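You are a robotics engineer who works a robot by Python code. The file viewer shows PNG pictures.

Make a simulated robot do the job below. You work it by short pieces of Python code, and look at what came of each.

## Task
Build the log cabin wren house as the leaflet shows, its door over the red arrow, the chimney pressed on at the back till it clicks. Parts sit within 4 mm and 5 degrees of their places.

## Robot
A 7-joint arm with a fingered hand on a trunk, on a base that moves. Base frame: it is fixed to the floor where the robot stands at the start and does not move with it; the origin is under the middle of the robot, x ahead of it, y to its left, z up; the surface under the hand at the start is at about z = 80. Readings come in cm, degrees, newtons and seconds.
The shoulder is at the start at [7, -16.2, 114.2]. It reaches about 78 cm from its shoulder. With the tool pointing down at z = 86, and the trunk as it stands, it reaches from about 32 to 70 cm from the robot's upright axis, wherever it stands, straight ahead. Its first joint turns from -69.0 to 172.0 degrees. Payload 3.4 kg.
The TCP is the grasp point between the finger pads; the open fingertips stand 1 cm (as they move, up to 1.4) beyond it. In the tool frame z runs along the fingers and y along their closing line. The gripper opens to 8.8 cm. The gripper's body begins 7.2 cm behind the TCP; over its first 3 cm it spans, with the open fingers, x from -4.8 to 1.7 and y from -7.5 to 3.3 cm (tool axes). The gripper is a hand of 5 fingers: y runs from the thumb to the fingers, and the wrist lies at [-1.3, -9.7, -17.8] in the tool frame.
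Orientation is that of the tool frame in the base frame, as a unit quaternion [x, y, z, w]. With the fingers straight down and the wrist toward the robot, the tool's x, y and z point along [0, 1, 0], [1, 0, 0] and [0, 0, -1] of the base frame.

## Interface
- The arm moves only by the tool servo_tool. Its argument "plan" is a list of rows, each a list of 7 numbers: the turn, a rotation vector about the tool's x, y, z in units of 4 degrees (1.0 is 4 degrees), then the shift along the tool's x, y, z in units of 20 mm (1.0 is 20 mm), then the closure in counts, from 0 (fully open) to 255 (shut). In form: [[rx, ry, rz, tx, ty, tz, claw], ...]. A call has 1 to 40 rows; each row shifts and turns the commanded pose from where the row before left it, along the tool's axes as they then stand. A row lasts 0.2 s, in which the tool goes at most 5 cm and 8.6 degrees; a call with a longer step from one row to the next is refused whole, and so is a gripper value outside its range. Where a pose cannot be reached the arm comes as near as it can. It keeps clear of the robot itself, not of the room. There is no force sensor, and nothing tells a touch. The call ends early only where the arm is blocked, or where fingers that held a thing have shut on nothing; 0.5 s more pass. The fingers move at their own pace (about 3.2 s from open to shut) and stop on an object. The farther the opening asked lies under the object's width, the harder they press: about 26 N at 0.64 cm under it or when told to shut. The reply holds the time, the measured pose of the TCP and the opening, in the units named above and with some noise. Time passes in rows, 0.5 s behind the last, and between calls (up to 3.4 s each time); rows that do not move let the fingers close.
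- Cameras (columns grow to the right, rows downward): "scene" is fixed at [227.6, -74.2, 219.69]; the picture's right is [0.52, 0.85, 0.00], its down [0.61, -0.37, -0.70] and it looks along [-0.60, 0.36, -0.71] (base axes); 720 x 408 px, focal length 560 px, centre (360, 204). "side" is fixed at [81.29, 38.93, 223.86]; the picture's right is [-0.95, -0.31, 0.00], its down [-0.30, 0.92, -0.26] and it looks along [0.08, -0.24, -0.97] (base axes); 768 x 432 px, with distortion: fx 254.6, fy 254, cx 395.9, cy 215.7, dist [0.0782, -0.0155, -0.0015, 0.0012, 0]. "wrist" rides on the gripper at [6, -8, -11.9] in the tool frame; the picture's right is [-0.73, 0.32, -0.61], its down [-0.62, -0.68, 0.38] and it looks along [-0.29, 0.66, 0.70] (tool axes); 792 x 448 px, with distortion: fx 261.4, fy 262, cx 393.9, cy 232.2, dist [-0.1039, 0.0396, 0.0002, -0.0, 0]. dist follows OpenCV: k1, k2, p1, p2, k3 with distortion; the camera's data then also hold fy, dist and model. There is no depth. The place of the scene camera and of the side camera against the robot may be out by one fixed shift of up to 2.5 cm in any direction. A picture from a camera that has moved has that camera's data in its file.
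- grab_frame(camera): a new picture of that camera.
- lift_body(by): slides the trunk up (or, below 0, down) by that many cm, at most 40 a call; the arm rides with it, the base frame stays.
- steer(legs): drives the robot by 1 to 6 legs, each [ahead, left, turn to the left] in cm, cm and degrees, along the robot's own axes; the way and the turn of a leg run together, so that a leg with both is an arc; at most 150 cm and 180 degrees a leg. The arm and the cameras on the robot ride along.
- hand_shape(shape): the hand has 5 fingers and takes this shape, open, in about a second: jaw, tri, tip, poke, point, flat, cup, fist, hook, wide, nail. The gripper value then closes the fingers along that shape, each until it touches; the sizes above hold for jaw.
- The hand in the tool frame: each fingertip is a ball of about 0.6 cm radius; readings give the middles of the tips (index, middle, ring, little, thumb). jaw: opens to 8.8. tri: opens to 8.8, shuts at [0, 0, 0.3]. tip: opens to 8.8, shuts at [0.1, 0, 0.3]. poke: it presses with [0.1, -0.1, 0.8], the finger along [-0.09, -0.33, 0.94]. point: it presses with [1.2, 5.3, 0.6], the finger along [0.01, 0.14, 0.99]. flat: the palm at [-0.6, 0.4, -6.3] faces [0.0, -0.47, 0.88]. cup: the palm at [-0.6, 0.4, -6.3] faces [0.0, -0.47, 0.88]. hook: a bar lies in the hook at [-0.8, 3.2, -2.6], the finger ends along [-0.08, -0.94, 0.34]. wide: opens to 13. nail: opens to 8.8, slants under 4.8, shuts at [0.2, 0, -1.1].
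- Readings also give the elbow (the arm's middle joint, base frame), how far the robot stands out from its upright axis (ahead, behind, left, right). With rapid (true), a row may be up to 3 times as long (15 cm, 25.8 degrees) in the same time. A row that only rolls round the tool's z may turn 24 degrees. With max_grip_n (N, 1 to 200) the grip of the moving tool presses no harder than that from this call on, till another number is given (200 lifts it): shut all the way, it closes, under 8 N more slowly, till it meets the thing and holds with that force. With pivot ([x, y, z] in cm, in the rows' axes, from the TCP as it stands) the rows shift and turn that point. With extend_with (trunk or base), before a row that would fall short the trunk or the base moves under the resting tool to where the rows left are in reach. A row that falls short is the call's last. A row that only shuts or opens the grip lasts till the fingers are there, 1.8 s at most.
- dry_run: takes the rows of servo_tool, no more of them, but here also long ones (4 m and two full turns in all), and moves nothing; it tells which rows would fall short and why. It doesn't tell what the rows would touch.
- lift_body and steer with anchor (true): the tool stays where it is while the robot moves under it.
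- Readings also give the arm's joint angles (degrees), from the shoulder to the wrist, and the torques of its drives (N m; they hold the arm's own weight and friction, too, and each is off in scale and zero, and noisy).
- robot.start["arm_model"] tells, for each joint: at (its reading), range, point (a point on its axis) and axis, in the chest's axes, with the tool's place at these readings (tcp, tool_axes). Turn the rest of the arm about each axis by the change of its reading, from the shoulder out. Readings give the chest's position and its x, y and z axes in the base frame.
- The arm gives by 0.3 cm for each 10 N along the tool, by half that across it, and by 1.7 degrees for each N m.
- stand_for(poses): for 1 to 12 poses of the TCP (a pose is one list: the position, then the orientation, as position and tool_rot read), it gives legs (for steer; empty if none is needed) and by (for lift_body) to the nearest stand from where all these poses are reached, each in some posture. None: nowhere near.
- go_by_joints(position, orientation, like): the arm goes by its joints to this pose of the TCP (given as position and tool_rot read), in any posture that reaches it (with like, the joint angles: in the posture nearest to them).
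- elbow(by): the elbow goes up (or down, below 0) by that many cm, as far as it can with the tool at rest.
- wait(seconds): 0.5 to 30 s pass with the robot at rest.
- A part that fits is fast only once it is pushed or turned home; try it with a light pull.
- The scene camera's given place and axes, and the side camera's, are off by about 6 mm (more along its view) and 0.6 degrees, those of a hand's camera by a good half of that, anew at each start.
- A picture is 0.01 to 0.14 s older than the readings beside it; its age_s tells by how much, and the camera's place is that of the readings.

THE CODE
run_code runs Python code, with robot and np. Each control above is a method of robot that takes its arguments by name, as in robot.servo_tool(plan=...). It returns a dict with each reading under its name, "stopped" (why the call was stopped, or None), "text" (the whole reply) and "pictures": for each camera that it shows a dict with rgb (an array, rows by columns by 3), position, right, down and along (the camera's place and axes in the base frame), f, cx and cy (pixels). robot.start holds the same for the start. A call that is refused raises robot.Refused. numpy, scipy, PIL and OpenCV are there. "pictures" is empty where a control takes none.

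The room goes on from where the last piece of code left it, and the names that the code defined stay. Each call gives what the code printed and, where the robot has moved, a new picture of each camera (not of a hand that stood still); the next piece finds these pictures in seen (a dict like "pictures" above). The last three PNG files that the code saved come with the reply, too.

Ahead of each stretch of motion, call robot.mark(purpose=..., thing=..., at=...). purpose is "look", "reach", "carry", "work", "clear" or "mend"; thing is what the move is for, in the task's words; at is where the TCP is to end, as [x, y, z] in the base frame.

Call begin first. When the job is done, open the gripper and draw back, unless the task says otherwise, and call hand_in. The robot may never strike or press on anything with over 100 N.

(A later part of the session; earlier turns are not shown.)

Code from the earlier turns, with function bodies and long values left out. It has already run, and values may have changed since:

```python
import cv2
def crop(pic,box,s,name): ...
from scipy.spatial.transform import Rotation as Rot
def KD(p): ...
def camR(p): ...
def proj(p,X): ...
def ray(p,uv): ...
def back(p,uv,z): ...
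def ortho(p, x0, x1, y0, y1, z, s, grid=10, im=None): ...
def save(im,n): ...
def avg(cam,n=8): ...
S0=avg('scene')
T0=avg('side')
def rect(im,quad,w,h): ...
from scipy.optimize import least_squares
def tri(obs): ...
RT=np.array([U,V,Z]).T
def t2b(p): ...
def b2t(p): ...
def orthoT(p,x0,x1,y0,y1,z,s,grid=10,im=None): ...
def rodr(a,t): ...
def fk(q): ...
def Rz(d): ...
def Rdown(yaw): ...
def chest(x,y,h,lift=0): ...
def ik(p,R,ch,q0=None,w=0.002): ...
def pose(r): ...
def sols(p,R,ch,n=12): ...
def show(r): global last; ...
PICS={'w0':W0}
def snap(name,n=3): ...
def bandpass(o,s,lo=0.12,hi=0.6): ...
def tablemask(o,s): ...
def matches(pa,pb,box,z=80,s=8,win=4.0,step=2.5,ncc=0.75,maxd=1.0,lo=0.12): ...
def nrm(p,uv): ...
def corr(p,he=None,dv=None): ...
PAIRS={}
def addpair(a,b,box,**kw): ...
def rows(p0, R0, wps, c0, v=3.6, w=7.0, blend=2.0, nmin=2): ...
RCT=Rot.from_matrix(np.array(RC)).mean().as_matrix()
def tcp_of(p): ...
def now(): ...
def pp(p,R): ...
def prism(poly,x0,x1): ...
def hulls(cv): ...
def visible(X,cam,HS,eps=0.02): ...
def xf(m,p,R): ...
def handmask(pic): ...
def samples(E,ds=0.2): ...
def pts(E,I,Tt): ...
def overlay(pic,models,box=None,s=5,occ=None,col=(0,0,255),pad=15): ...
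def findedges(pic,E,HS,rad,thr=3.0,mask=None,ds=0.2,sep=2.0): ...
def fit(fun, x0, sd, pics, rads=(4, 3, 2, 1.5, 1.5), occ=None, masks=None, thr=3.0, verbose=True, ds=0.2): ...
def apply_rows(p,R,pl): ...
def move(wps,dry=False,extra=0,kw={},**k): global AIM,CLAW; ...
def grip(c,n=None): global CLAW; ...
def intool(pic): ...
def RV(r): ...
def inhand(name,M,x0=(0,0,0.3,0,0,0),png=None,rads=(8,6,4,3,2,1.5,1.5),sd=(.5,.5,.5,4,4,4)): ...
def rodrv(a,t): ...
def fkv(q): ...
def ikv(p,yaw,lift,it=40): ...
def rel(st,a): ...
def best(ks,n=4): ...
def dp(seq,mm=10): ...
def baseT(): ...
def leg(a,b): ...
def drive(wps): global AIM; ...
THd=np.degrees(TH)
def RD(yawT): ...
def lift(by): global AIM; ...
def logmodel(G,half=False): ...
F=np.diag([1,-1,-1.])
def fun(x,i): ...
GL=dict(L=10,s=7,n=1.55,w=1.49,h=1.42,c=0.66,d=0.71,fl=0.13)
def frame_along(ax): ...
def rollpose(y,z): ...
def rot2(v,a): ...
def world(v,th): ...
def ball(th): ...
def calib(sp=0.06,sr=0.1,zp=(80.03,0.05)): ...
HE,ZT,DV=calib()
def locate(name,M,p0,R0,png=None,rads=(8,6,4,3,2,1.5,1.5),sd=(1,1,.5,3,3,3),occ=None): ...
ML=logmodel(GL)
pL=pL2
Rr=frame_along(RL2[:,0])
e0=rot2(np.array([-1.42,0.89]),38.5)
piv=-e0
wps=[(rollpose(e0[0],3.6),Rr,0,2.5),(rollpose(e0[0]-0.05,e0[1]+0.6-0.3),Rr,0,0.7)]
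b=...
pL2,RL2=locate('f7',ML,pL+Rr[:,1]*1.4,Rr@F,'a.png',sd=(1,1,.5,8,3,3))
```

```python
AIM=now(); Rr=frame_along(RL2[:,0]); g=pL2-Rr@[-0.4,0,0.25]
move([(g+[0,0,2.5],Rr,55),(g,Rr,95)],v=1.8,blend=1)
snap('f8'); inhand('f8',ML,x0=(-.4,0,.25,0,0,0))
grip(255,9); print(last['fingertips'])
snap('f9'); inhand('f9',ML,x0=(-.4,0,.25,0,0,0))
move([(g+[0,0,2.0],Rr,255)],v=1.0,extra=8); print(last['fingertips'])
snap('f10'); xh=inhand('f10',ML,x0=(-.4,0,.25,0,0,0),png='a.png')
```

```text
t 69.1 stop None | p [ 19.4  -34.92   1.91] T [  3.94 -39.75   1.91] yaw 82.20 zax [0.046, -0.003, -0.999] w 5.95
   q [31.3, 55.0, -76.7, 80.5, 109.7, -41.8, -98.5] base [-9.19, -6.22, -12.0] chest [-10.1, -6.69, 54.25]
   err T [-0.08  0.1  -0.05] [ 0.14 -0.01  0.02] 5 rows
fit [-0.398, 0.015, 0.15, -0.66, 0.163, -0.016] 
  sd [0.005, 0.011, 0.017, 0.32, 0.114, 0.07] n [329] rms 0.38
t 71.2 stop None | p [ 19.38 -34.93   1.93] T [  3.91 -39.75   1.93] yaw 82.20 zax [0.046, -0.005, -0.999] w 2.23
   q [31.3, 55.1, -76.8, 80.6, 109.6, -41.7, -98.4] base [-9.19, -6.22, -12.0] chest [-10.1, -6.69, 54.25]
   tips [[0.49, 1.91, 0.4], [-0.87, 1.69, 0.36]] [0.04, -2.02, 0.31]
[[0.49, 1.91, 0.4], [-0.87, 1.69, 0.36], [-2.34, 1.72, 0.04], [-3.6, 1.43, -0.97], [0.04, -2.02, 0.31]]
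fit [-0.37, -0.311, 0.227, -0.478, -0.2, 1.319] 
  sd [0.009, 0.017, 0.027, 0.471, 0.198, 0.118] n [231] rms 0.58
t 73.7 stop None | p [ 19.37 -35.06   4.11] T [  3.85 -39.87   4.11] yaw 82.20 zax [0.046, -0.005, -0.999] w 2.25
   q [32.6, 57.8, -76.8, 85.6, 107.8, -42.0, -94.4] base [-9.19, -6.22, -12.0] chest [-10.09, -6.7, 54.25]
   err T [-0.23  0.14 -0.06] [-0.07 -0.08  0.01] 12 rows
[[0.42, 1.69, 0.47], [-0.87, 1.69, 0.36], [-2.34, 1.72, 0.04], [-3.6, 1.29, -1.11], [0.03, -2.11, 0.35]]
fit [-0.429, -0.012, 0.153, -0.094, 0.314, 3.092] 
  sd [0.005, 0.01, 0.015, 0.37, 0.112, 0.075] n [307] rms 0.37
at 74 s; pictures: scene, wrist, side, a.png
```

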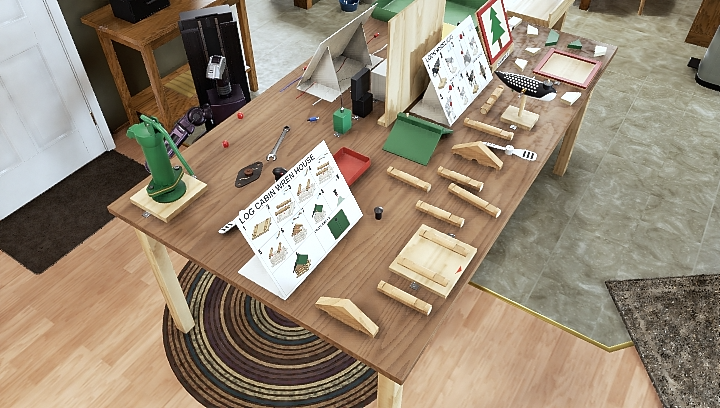

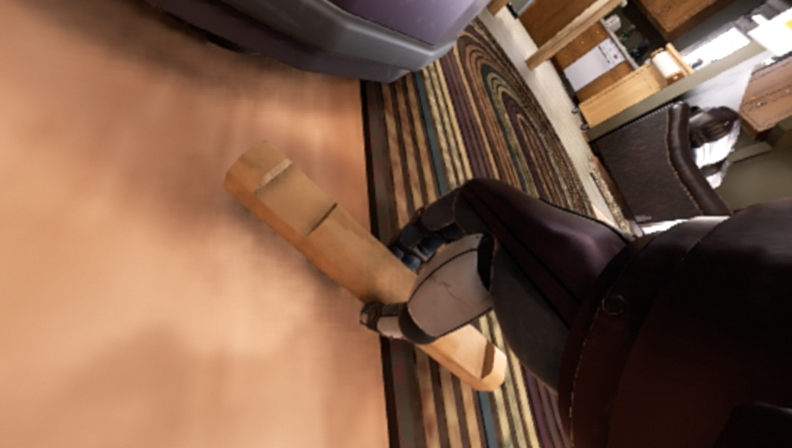

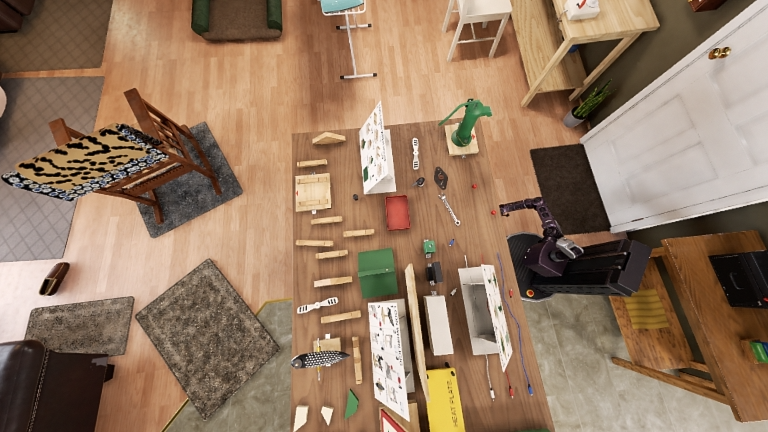

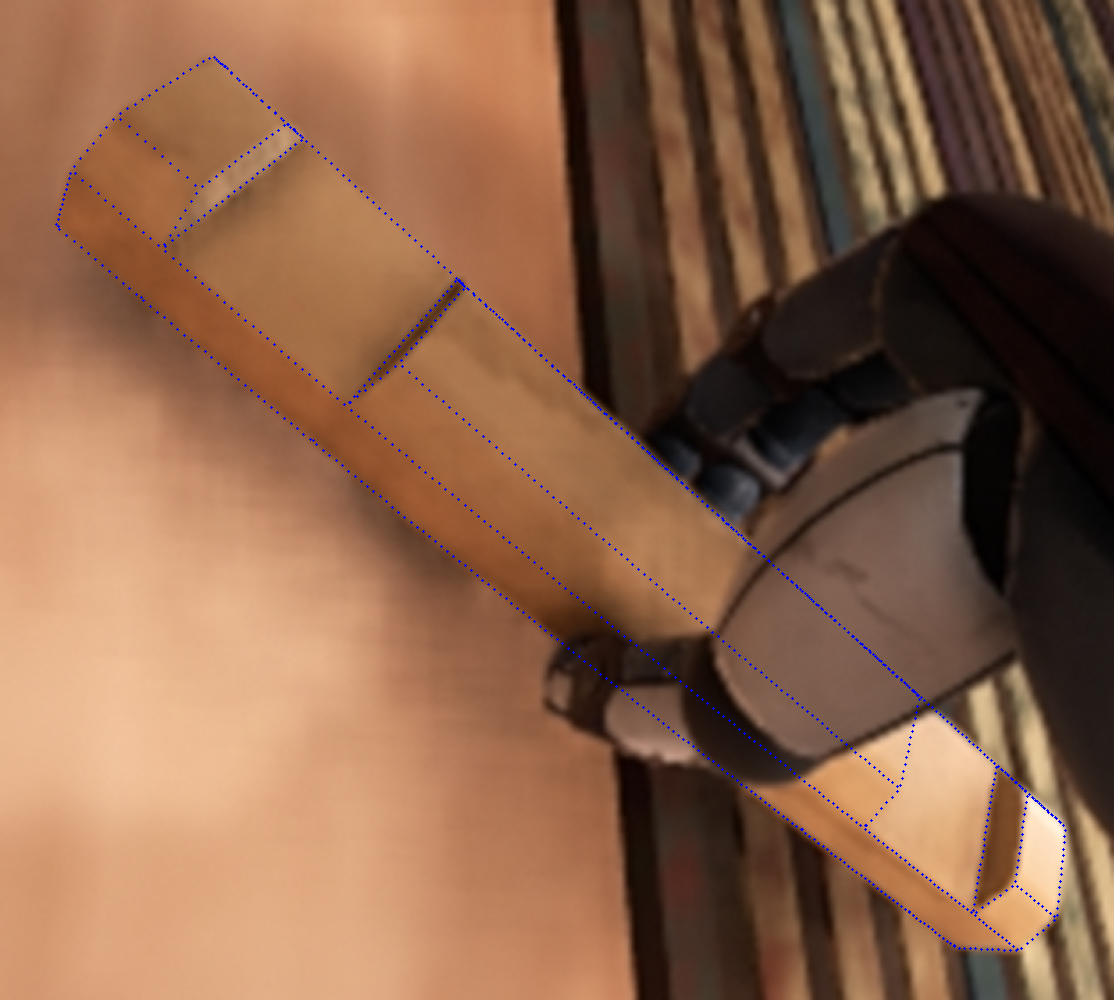

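```python
def relpose(x,y,z,yaw):
    X,Y,h=last['robot x, y, heading']; return Rz(h)@[x,y,z]+[X,Y,0],Rdown(yaw+h)
robot.mark(purpose='carry',thing='long log',at=t2b([140,-53.5,84]).tolist())
p,R=relpose(46,-23,24,15)
move([(p,R,255)],v=2.0,w=5.5); print(last['fingertips'])
snap('f11'); xh=inhand('f11',ML,x0=xh,png='a.png')
```

```text
t 77.4 stop None | p [ 30.93 -38.12  24.13] T [ 13.25 -47.27  24.13] yaw 3.24 zax [0.002, -0.004, -1.0] w 2.27
   q [46.5, 67.5, -64.0, 118.6, 45.5, -55.5, 41.4] base [-9.19, -6.22, -12.0] chest [-10.09, -6.7, 54.27]
   err T [-0.18  0.1   0.3 ] [-0.17  0.01  0.22] 16 rows
[[0.5, 1.7, 0.29], [-0.87, 1.69, 0.36], [-2.34, 1.72, 0.04], [-3.57, 1.26, -1.03], [0.16, -2.16, 0.29]]
fit [-0.399, -0.052, 0.097, -1.204, 2.49, 2.635] 
  sd [0.006, 0.008, 0.012, 0.268, 0.111, 0.069] n [310] rms 0.39
at 77 s; pictures: scene, wrist, side, a.png
```

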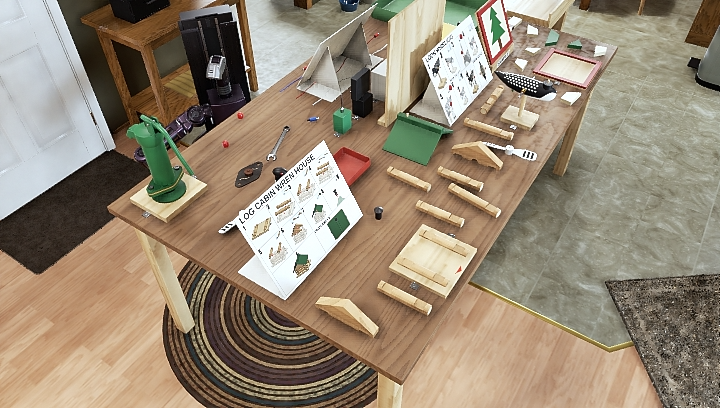

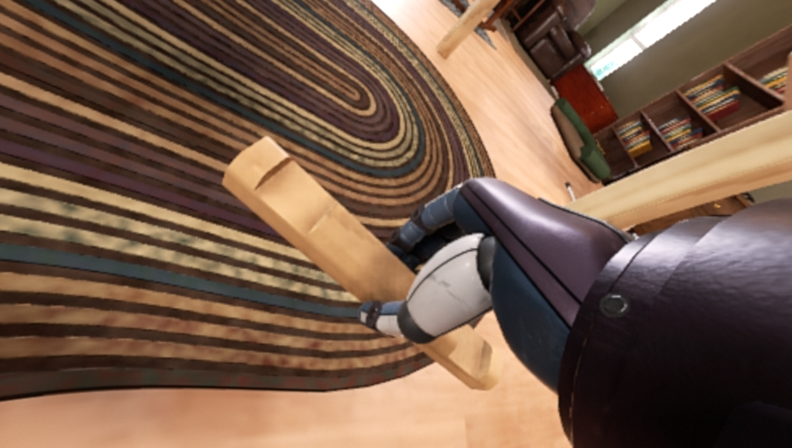

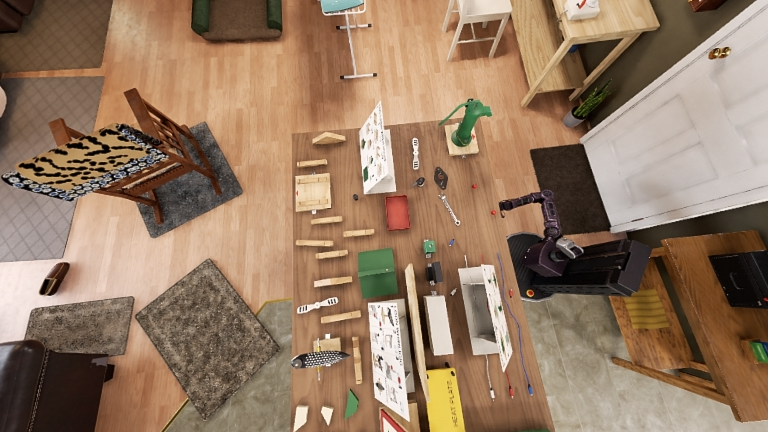

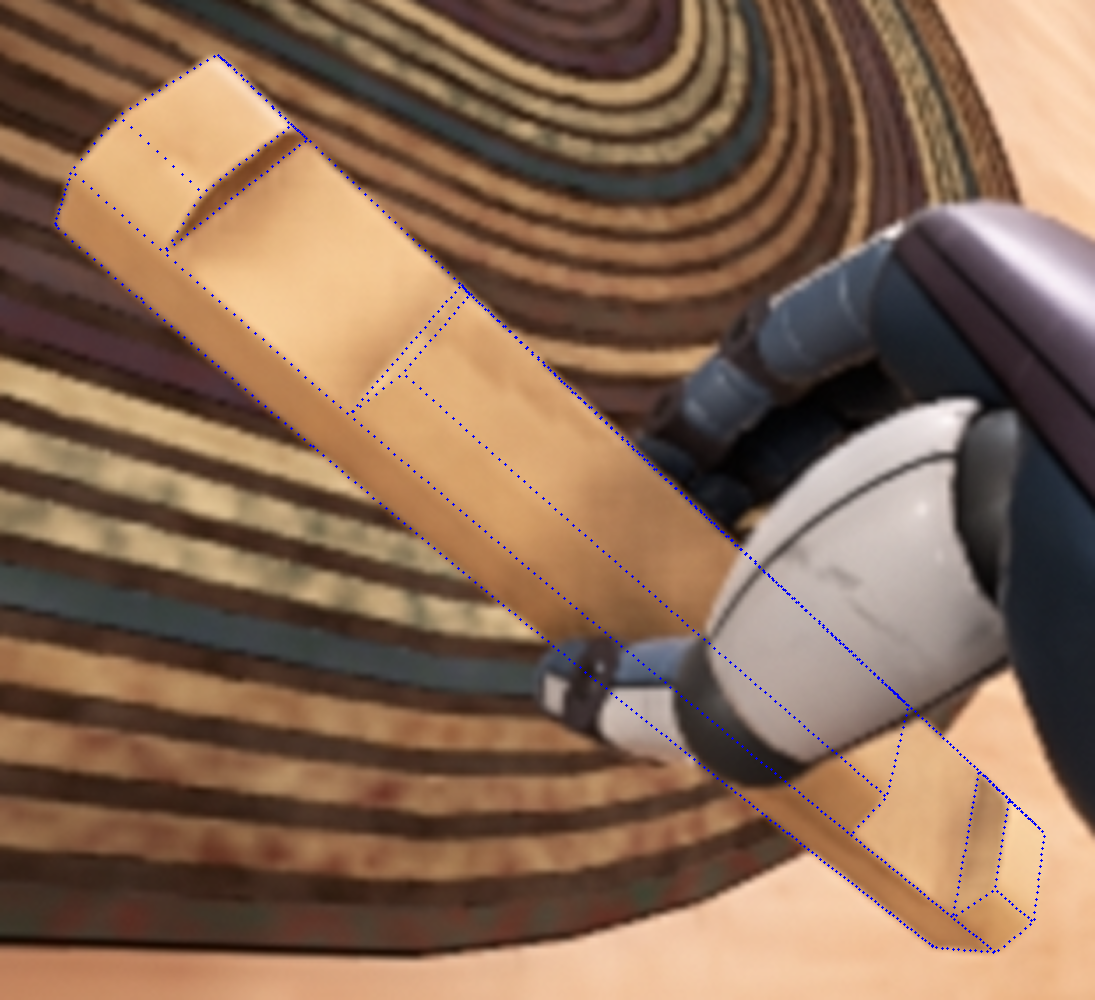

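```python
lift(40); print(last['fingertips'])
snap('f12'); xh=inhand('f12',ML,x0=xh,png='a.png')
```

```text
t 82.7 stop None | p [ 30.79 -38.3   64.2 ] T [ 13.05 -47.38  64.2 ] yaw 3.24 zax [0.003, -0.003, -1.0] w 2.3
   q [48.8, 66.9, -66.5, 118.2, 45.1, -55.4, 42.5] base [-9.19, -6.22, -12.0] chest [-10.45, -7.07, 94.15]
   aim err [-0.25  0.09  0.09] [-42.8, 51.2]
[[0.5, 1.7, 0.29], [-0.87, 1.69, 0.36], [-2.34, 1.72, 0.04], [-3.54, 1.36, -0.96], [0.04, -2.06, 0.28]]
fit [-0.422, -0.058, 0.084, -1.525, 3.189, 1.738] 
  sd [0.007, 0.009, 0.012, 0.281, 0.111, 0.073] n [317] rms 0.42
at 83 s; pictures: scene, wrist, side, a.png
```

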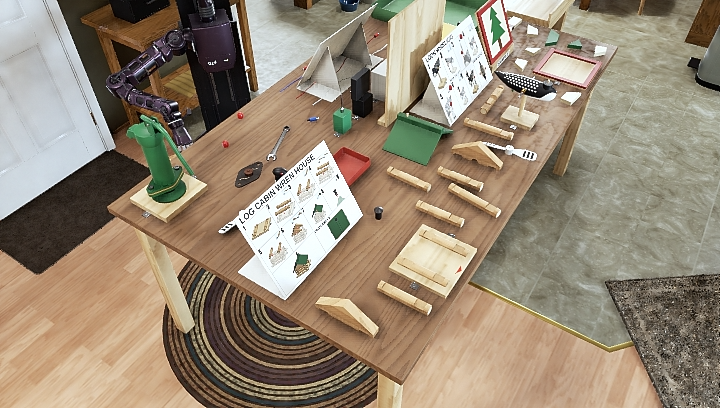

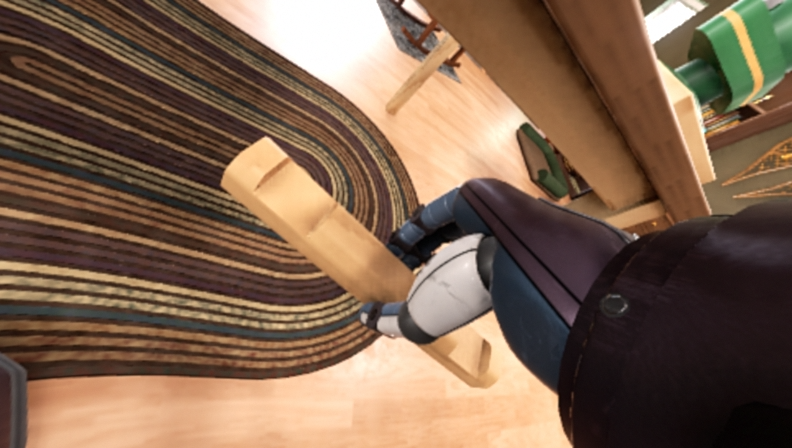

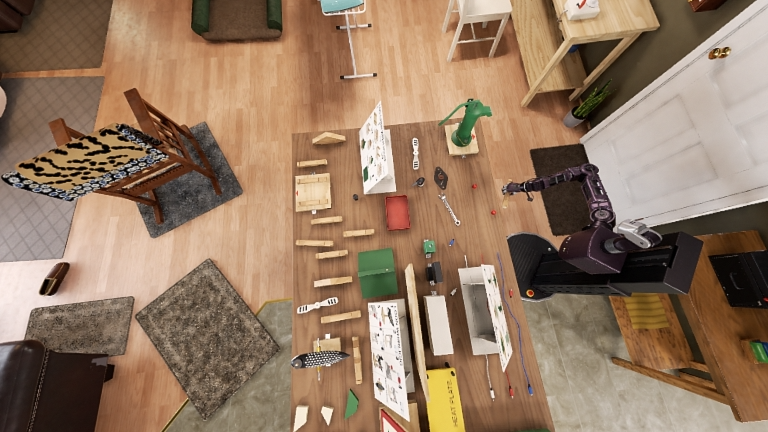

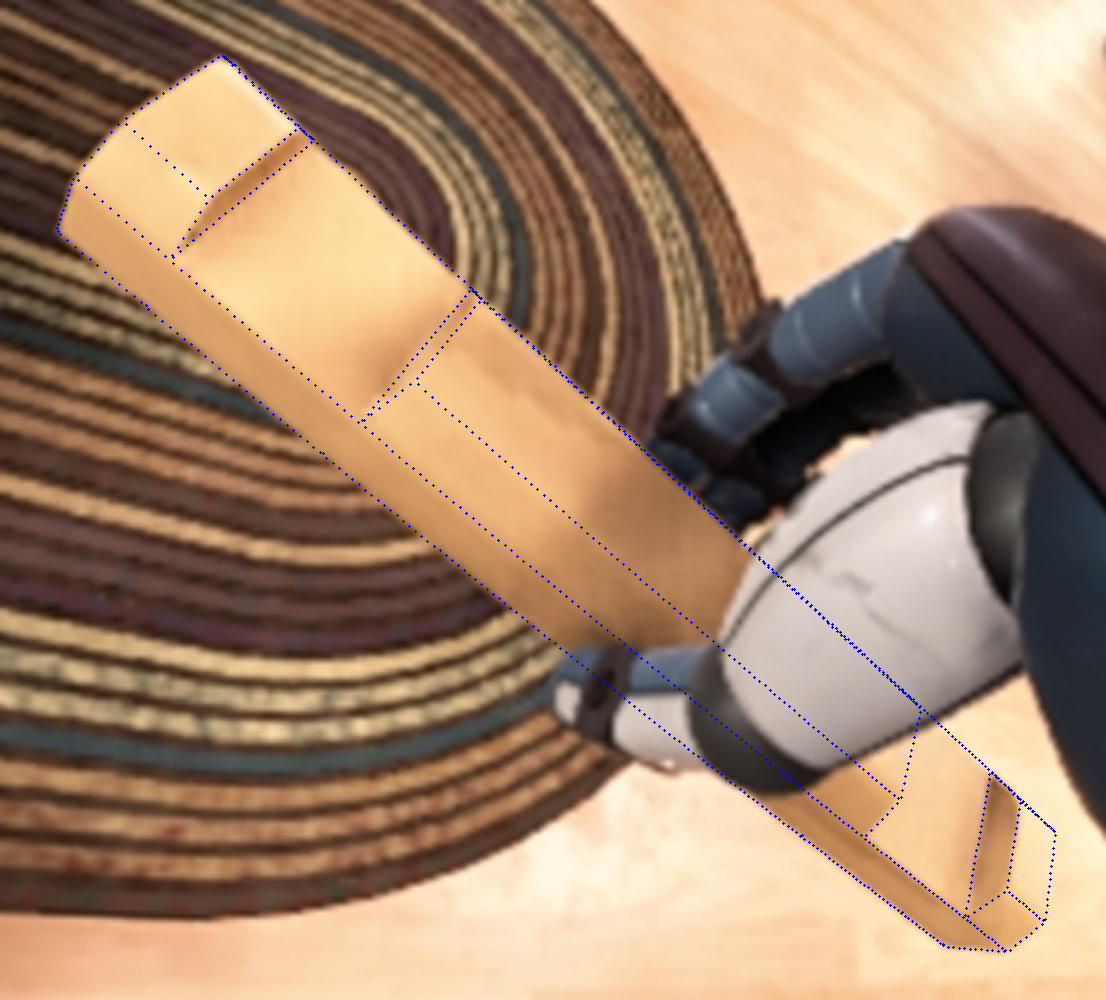

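```python
lift(30)
drive([(-14,-30,-89),(-13,-92,-89),(27,-133,1)])
snap('r1'); xh=inhand('r1',ML,x0=xh)
assert last['gripper_width']>1.5
drive([(150,-131,1),(192,-90,91)])
snap('r2'); xh=inhand('r2',ML,x0=xh,png='a.png')
```

```text
t 86.9 stop None | p [ 30.75 -38.28  94.01] T [ 13.02 -47.34  94.01] yaw 3.24 zax [0.003, -0.003, -1.0] w 2.26
   q [49.7, 66.3, -67.1, 118.1, 45.1, -55.9, 42.8] base [-9.19, -6.22, -12.0] chest [-10.61, -7.36, 124.05]
   aim err [-0.36  0.06  0.08] [-72.8, 21.2]
[[ 24.14 -16.36 -53.6 ]
 [ 62.01  -0.08   0.  ]
 [ 63.59  -1.9   90.  ]]
t 97.0 stop None | p [ 131.54 -111.7    93.92] T [  76.36 -154.75   93.92] yaw 40.71 zax [0.003, -0.003, -1.0] w 2.08
   q [48.9, 68.9, -67.0, 119.3, 45.5, -53.7, 42.8] base [79.8, -110.79, 25.6] chest [80.04, -111.01, 123.99]
   baseT [  29.24 -133.37    2.2 ] aim err [ 0.25  0.02 -0.04] [-0.09 -0.09  0.1 ]
fit [-0.422, -0.051, 0.152, 1.327, 2.49, 1.847] 
  sd [0.004, 0.008, 0.01, 0.341, 0.078, 0.059] n [312] rms 0.51
[[120.78  -1.    -1.2 ]
 [ 65.16  -1.92  90.  ]]
t 107.5 stop None | p [215.77  44.86  93.93] T [215.84 -44.52  93.93] yaw 129.26 zax [0.004, 0.001, -1.0] w 2.06
   q [48.9, 68.9, -67.0, 119.3, 45.5, -53.7, 42.8] base [213.46, -6.58, 113.9] chest [213.71, -6.53, 123.97]
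   baseT [193.29 -90.81  90.5 ] aim err [-0.13  0.12 -0.08] [ 0.09 -0.07  0.42]
fit [-0.435, -0.038, 0.164, 1.338, 2.917, 2.136] 
  sd [0.006, 0.008, 0.012, 0.352, 0.098, 0.068] n [328] rms 0.43
at 107 s; pictures: scene, wrist, side, a.png
```

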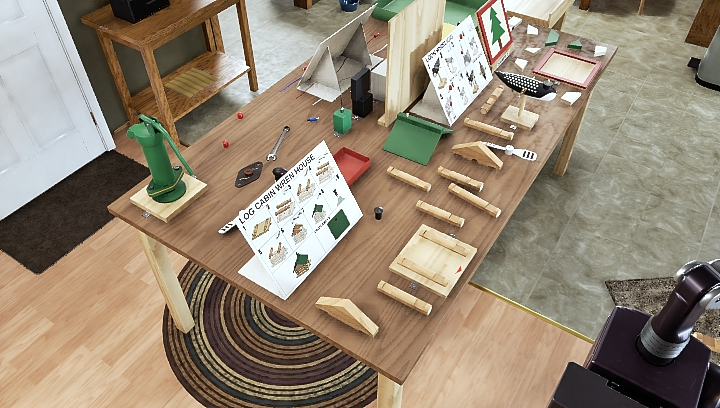

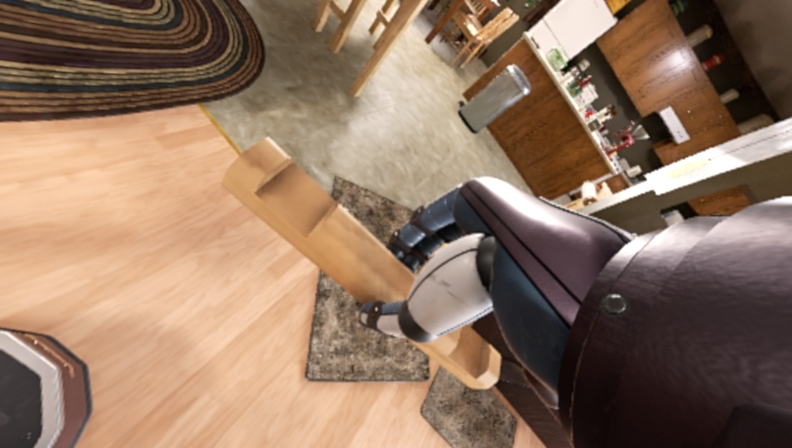

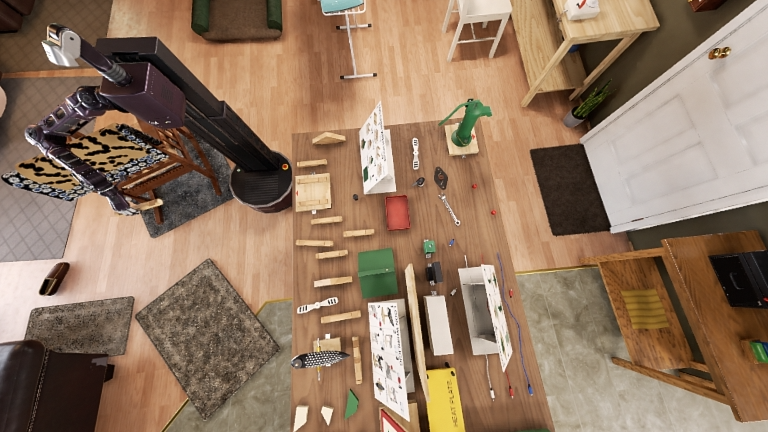

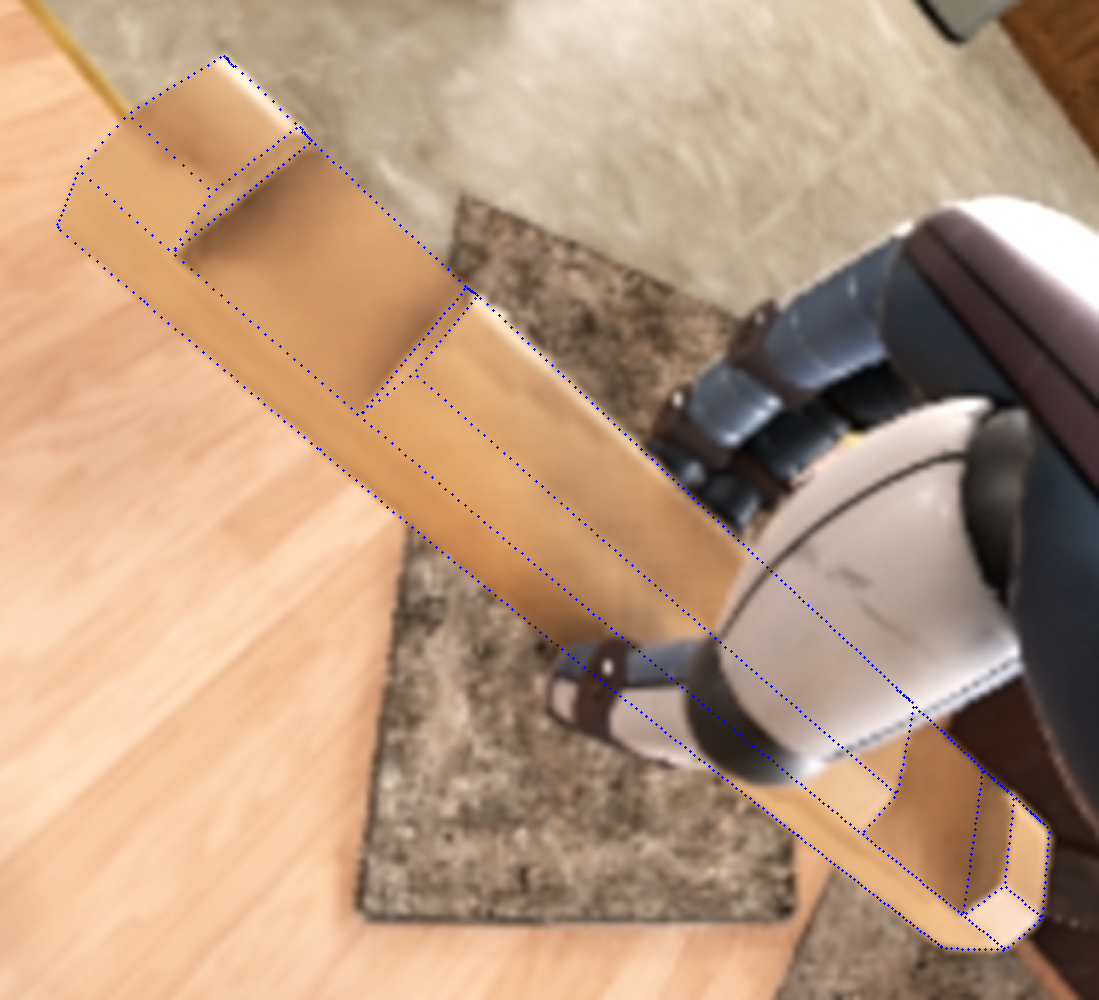

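```python
drive([(194,-63,200)])
q=corr(snap('s1',6)); xh=inhand('s1',ML,x0=xh)
save(orthoT(q,100,150,-100,-20,81.5,14,grid=5),'a.png')
def leaf(q,name):
    a,b=np.meshgrid(np.linspace(-.03,1.03,1400),np.linspace(-.03,1.03,1000))
    TL,TR,BL=LQ
    X=TL+a.reshape(-1,1)*(TR-TL)+b.reshape(-1,1)*(BL-TL); uv=proj(q,X).reshape(1000,1400,2).astype(np.float32)
    save(cv2.remap(q['rgb'],uv[...,0],uv[...,1],cv2.INTER_CUBIC),name)
qq=np.array([[85,535],[622,60],[858,512],[390,1020]])/6+[220,130]-0.42
tt=np.array([[441,44],[470,330],[376,414],[358,162]])/4+[270,90]-0.375
LQ=[tri([(S0,qq[i]),(T0,tt[i])])[0] for i in (0,1,3)]; print(b2t(np.array(LQ)))
leaf(q,'b.png')
```

```text
[[ 17.87 -27.21 109.5 ]]
t 112.8 stop None | p [154.12   4.86  93.92] T [143.37 -56.75  93.92] yaw -122.27 zax [-0.003, 0.003, -1.0] w 2.15
   q [48.9, 68.9, -67.0, 119.3, 45.5, -53.7, 42.8] base [203.68, 18.75, -137.1] chest [203.28, 19.4, 123.92]
   baseT [ 194.37  -63.68 -160.5 ] aim err [-0.05  0.72 -0.01] [ 0.08  0.25 -0.04]
fit [-0.475, -0.051, 0.156, -1.648, 3.635, 1.815] 
  sd [0.004, 0.008, 0.011, 0.28, 0.081, 0.062] n [345] rms 0.39
[[ 89.95 -92.1  106.14]
 [ 89.29 -50.67 106.5 ]
 [104.96 -92.38  80.5 ]]
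at 113 s; pictures: scene, wrist, side, a.png, b.png
```

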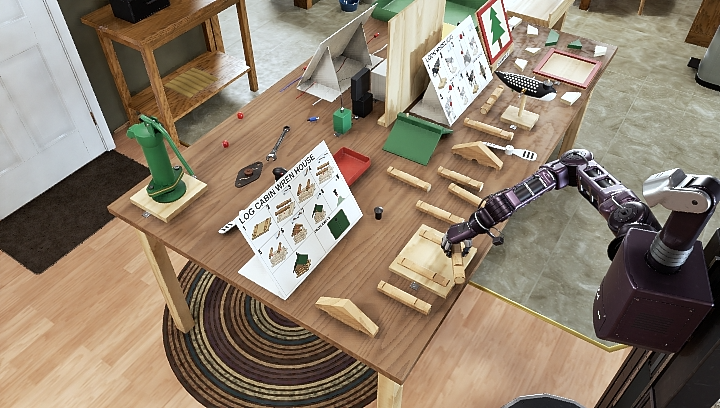

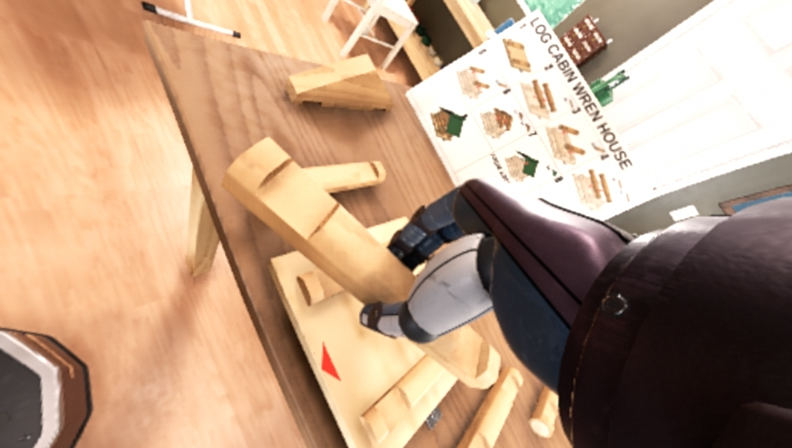

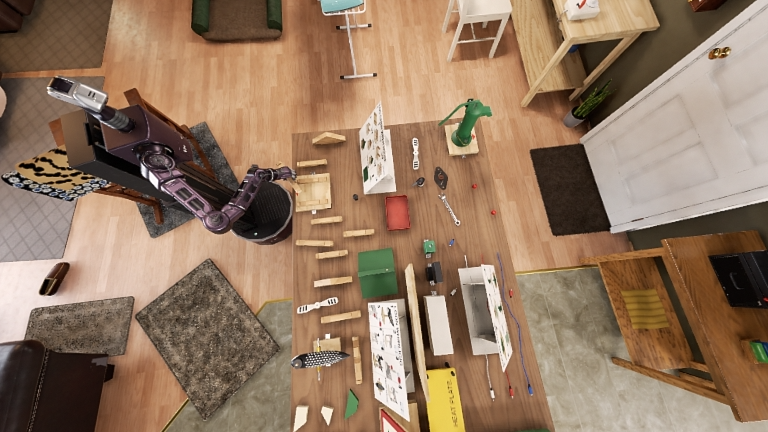

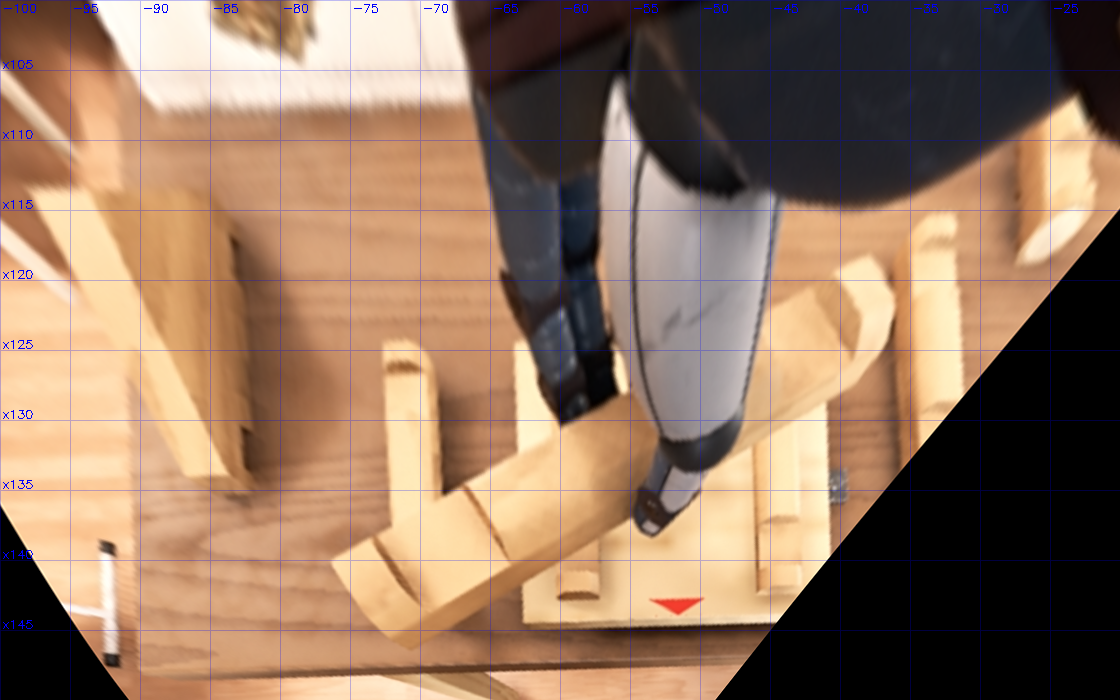

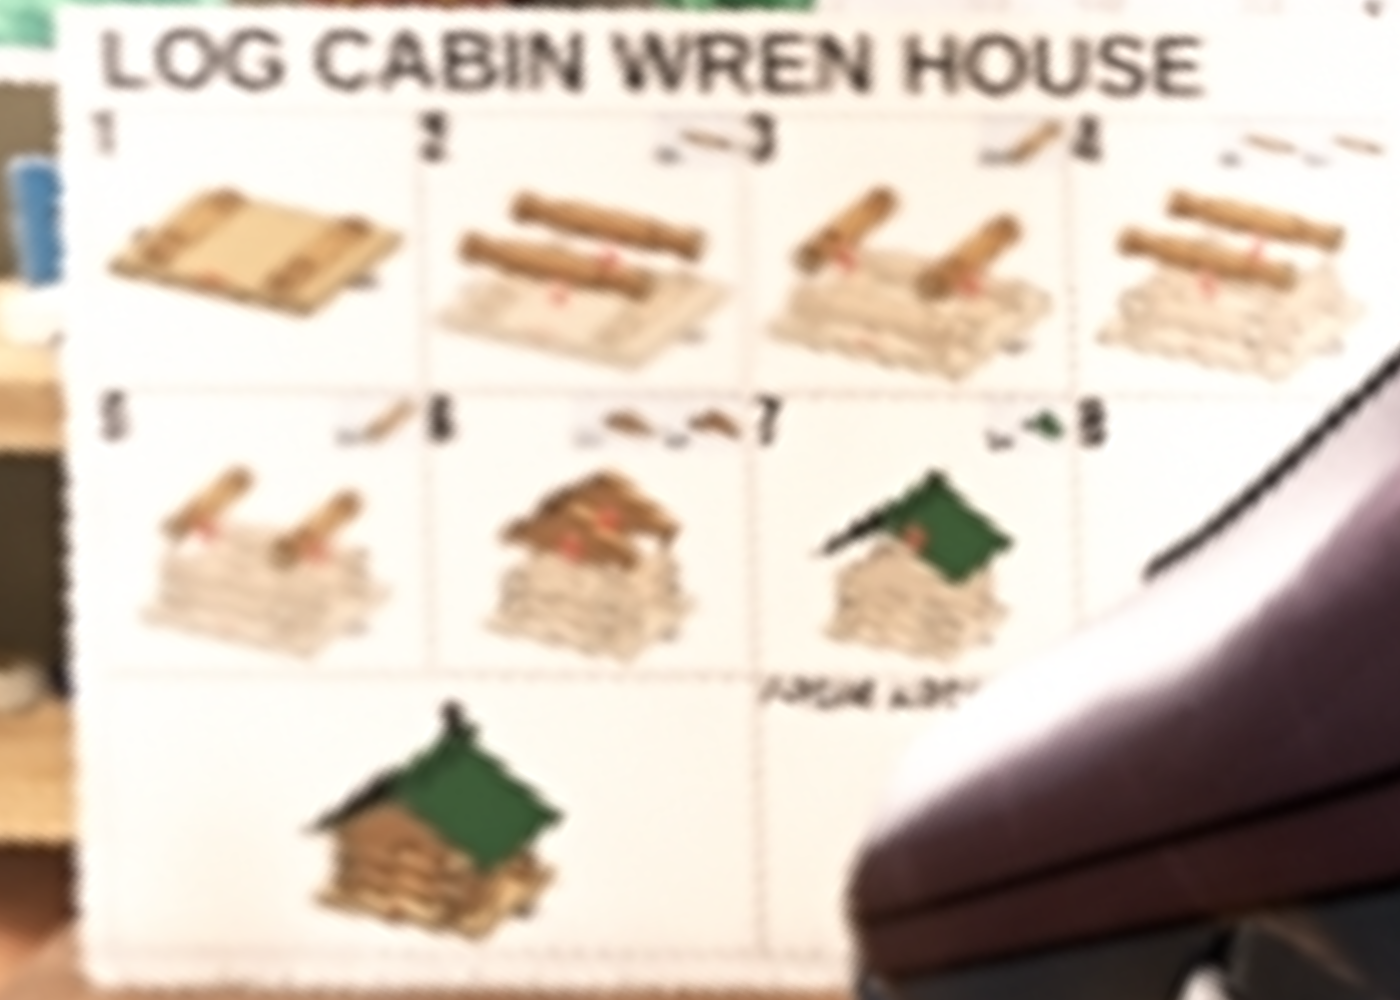

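```python
def boxmodel(a,b,z0,z1):
    c=np.array([[x,y,z] for x in (-a,a) for y in (-b,b) for z in (z0,z1)],float)
    E=[[c[i],c[j]] for i in range(8) for j in range(i) if (c[i]!=c[j]).sum()==1]
    return np.array(E),[c]
def merge(ms): return np.concatenate([m[0] for m in ms]),[c for m in ms for c in m[1]]
def basemodel(B):
    sill=logmodel(dict(GL,L=B['L'],s=B['s']),half=True)
    t=np.array([[B['a0'],-B['aw'],0.03],[B['a0'],B['aw'],0.03],[B['a1'],0,0.03]])
    return merge([boxmodel(B['a'],B['b'],-B['t'],0),xf(sill,np.array([0,-7,0]),np.eye(3)),xf(sill,np.array([0,7,0]),np.eye(3)),(np.array([[t[0],t[1]],[t[1],t[2]],[t[2],t[0]]]),[])])
GB=dict(a=10,b=11,t=1.5,L=9,s=6,a0=8.3,a1=9.5,aw=2.0)
def held(name,x,M):
    p,R=tcp_of(PICS[name]); return xf(M,p+R@x[:3],R@RV(x[3:6])@F)
def grow(cv,k=0.25): return [c+np.sign(c-c.mean(0))*0+ (c-c.mean(0))/np.linalg.norm(c-c.mean(0),axis=1,keepdims=True)*k for c in cv]
def heldmask(name,x,M,k=9):
    q=intool(PICS[name]); m=np.zeros(q['rgb'].shape[:2],np.uint8)
    for c in xf(M,x[:3],RV(x[3:6])@F)[1]:
        for i in range(len(c)):
            for j in range(i):
                uv=proj(q,np.linspace(c[i],c[j],8)); cv2.polylines(m,[uv.round().astype(np.int32)],False,1,1)
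    cs,_=cv2.findContours(m,cv2.RETR_EXTERNAL,cv2.CHAIN_APPROX_NONE); cv2.fillPoly(m,cs,1)
    return (cv2.dilate(m,np.ones((k,k),np.uint8))>0)|handmask(q)
bk=list(GB)
fun=lambda x,i: xf(basemodel(dict(zip(bk,x[4:]))),t2b(x[:3]),Rz(x[3]+THd))
x=fit(fun,[134.5,-51.7,81.5,1]+[GB[k] for k in bk],[1,1,.5,2]+[.3]*8,[q],masks=[heldmask('s1',xh,ML)],rads=(5,4,3,2,1.5,1.5))
save(overlay(q,[fun(x,0)],occ=held('s1',xh,ML)[1]),'a.png')
```

```text
fit [134.651, -51.982, 81.928, 1.778, 10.131, 10.866, 0.078, 8.738, 6.511, 8.29, 9.414, 1.947] 
  sd [0.052, 0.012, 0.032, 0.053, 0.048, 0.017, 0.036, 0.05, 0.049, 0.049, 0.055, 0.062] n [471] rms 0.35
at 113 s; pictures: a.png
```

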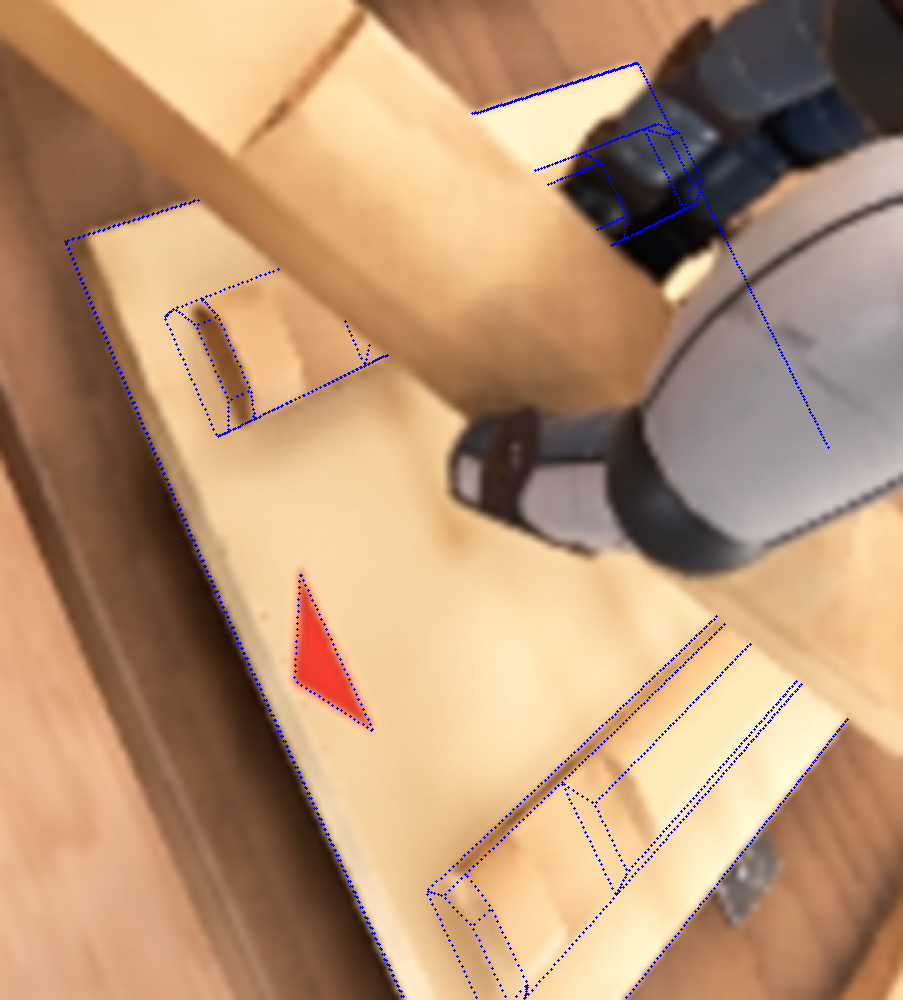

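```python
def toolfor(pp_,Rp,x):   # tool pose that puts the held part at (pp_,Rp)
    R=Rp@(RV(x[3:6])@F).T; return pp_-R@x[:3],R
CB=(t2b([134.7,-51.8,81.7]),Rz(THd+1.3))
def cab(x,y,z,yaw): return CB[0]+CB[1]@[x,y,z],CB[1]@Rz(yaw)
AIM=now()
p,R=toolfor(*cab(5.5,0,1.42+4.0,-90),np.r_[xh[:3],0,xh[4:6]])
move([(p,R,255)],v=2.0,w=6)
q2=corr(snap('s2',6)); xh1=xh; xh=inhand('s2',ML,x0=xh)
save(orthoT(q2,120,150,-70,-35,82.3,32,grid=1),'a.png')
addpair('s1','s2',(106,147,-92,-30))
```

```text
t 115.4 stop None | p [149.72   7.66  87.41] T [140.45 -52.43  87.41] yaw -153.34 zax [-0.03, 0.054, -0.998] w 2.14
   q [39.8, 61.5, -65.0, 110.7, 24.7, -67.8, 72.3] base [203.69, 18.75, -137.1] chest [203.29, 19.41, 123.92]
   err T [0.09 0.04 0.28] [-0.04  0.16  0.23] 7 rows
fit [-0.438, -0.036, 0.161, -1.236, 4.094, 1.687] 
  sd [0.004, 0.008, 0.011, 0.291, 0.082, 0.06] n [319] rms 0.38
s1 s2 10 [0.27 0.45]
at 115 s; pictures: scene, wrist, side, a.png
```

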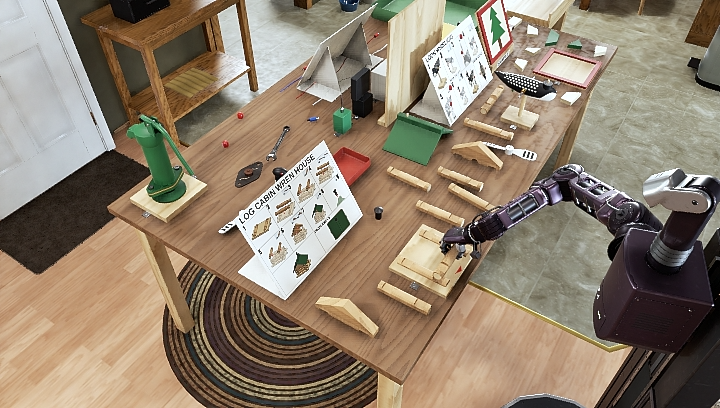

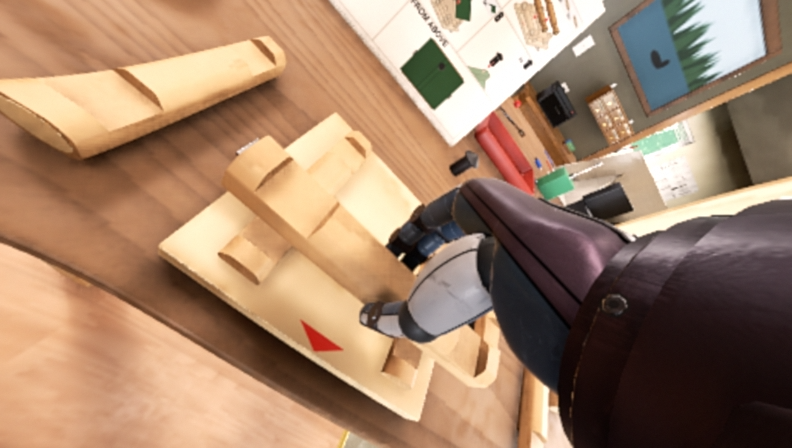

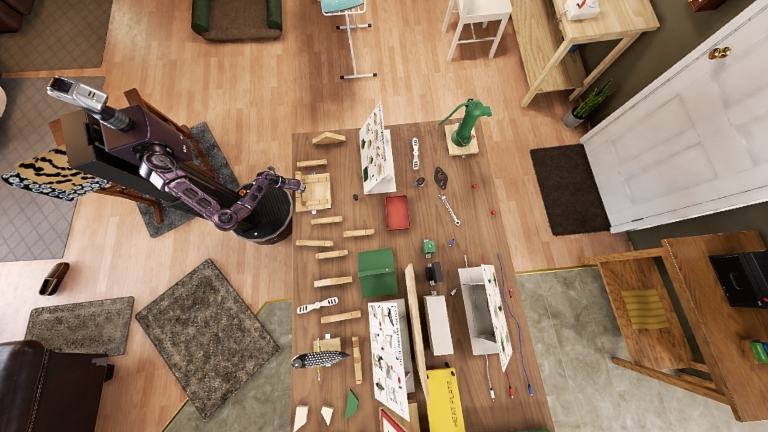

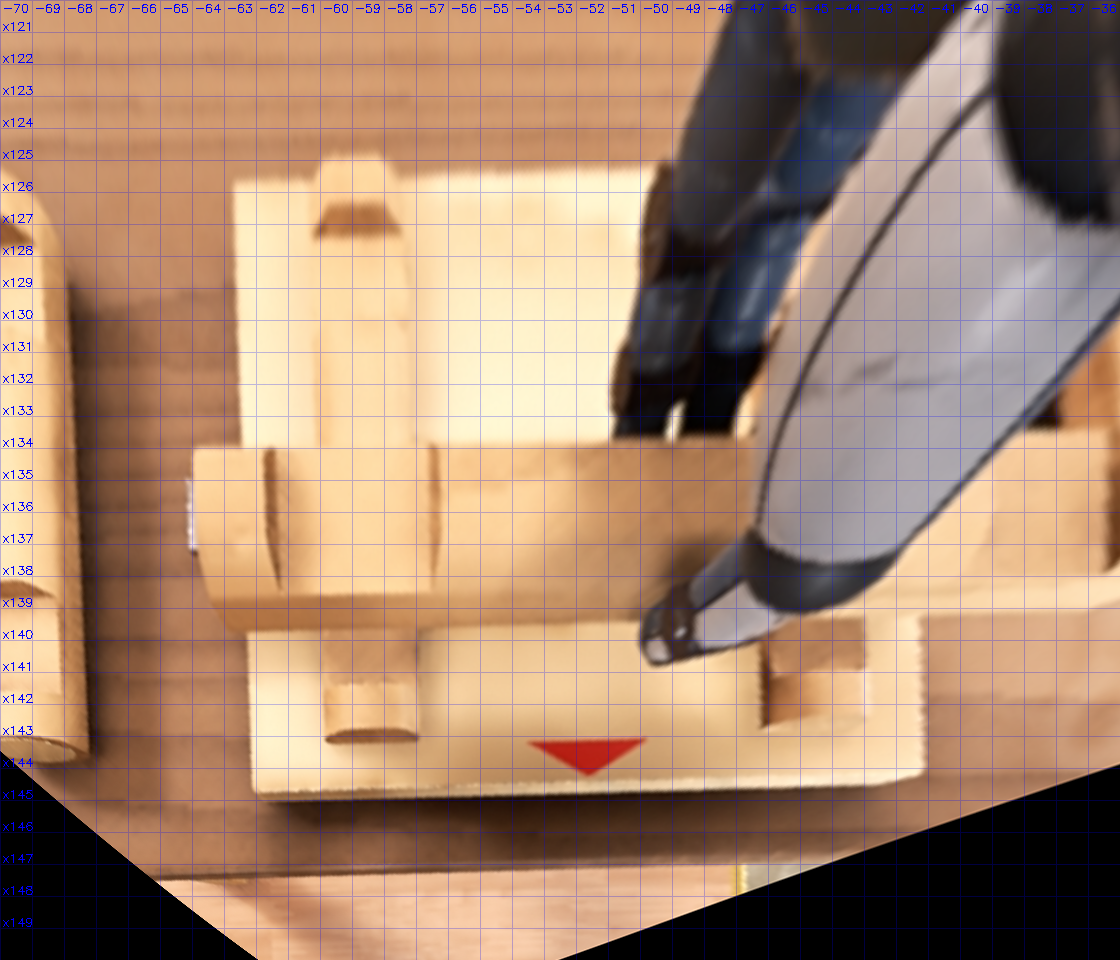

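```python
fun=lambda x,i: xf(logmodel(dict(GL,L=x[4],s=x[5])),t2b(x[:3]),Rz(x[3]+THd))
x=fit(fun,[135,-70,81.45,2,8.5,5.5],[1,1,.3,2,.3,.3],[q2],rads=(10,8,5,4,3,2,1.5,1.5))
save(overlay(q2,[fun(x,0)]),'c.png')
GB=dict(a=10,b=11,t=1.6,L=8.5,s=5.5,a0=8.3,a1=9.45,aw=2.0)
fun=lambda x,i: xf(basemodel(dict(zip(bk,x[4:12]))),t2b(x[:3]+i*x[12:15]),Rz(x[3]+THd+i*x[15]))
x=fit(fun,[134.5,-51.8,81.55,1.5]+[GB[k] for k in bk]+[0]*4,[1,1,.5,2]+[.2]*8+[.15,.15,.15,.2],[q2,q],masks=[heldmask('s2',xh,ML),heldmask('s1',xh1,ML)],rads=(4,3,2,1.5,1.5))
save(overlay(q2,[fun(x,0)],occ=held('s2',xh,ML)[1]),'a.png')
save(overlay(q,[fun(x,1)],occ=held('s1',xh1,ML)[1]),'b.png')
```

```text
fit [134.668, -69.953, 81.464, 2.706, 8.526, 5.518] 
  sd [0.027, 0.019, 0.028, 0.037, 0.019, 0.013] n [373] rms 0.48
fit [134.52, -51.665, 81.635, 1.71, 10.11, 10.922, 1.259, 8.279, 5.243, 8.401, 9.565, 1.941, 0.115, -0.297, 0.219, 0.085] 
  sd [0.017, 0.008, 0.019, 0.03, 0.014, 0.012, 0.135, 0.014, 0.016, 0.016, 0.025, 0.042, 0.011, 0.01, 0.021, 0.059] n [514, 569] rms 0.50
at 115 s; pictures: c.png, a.png, b.png
```

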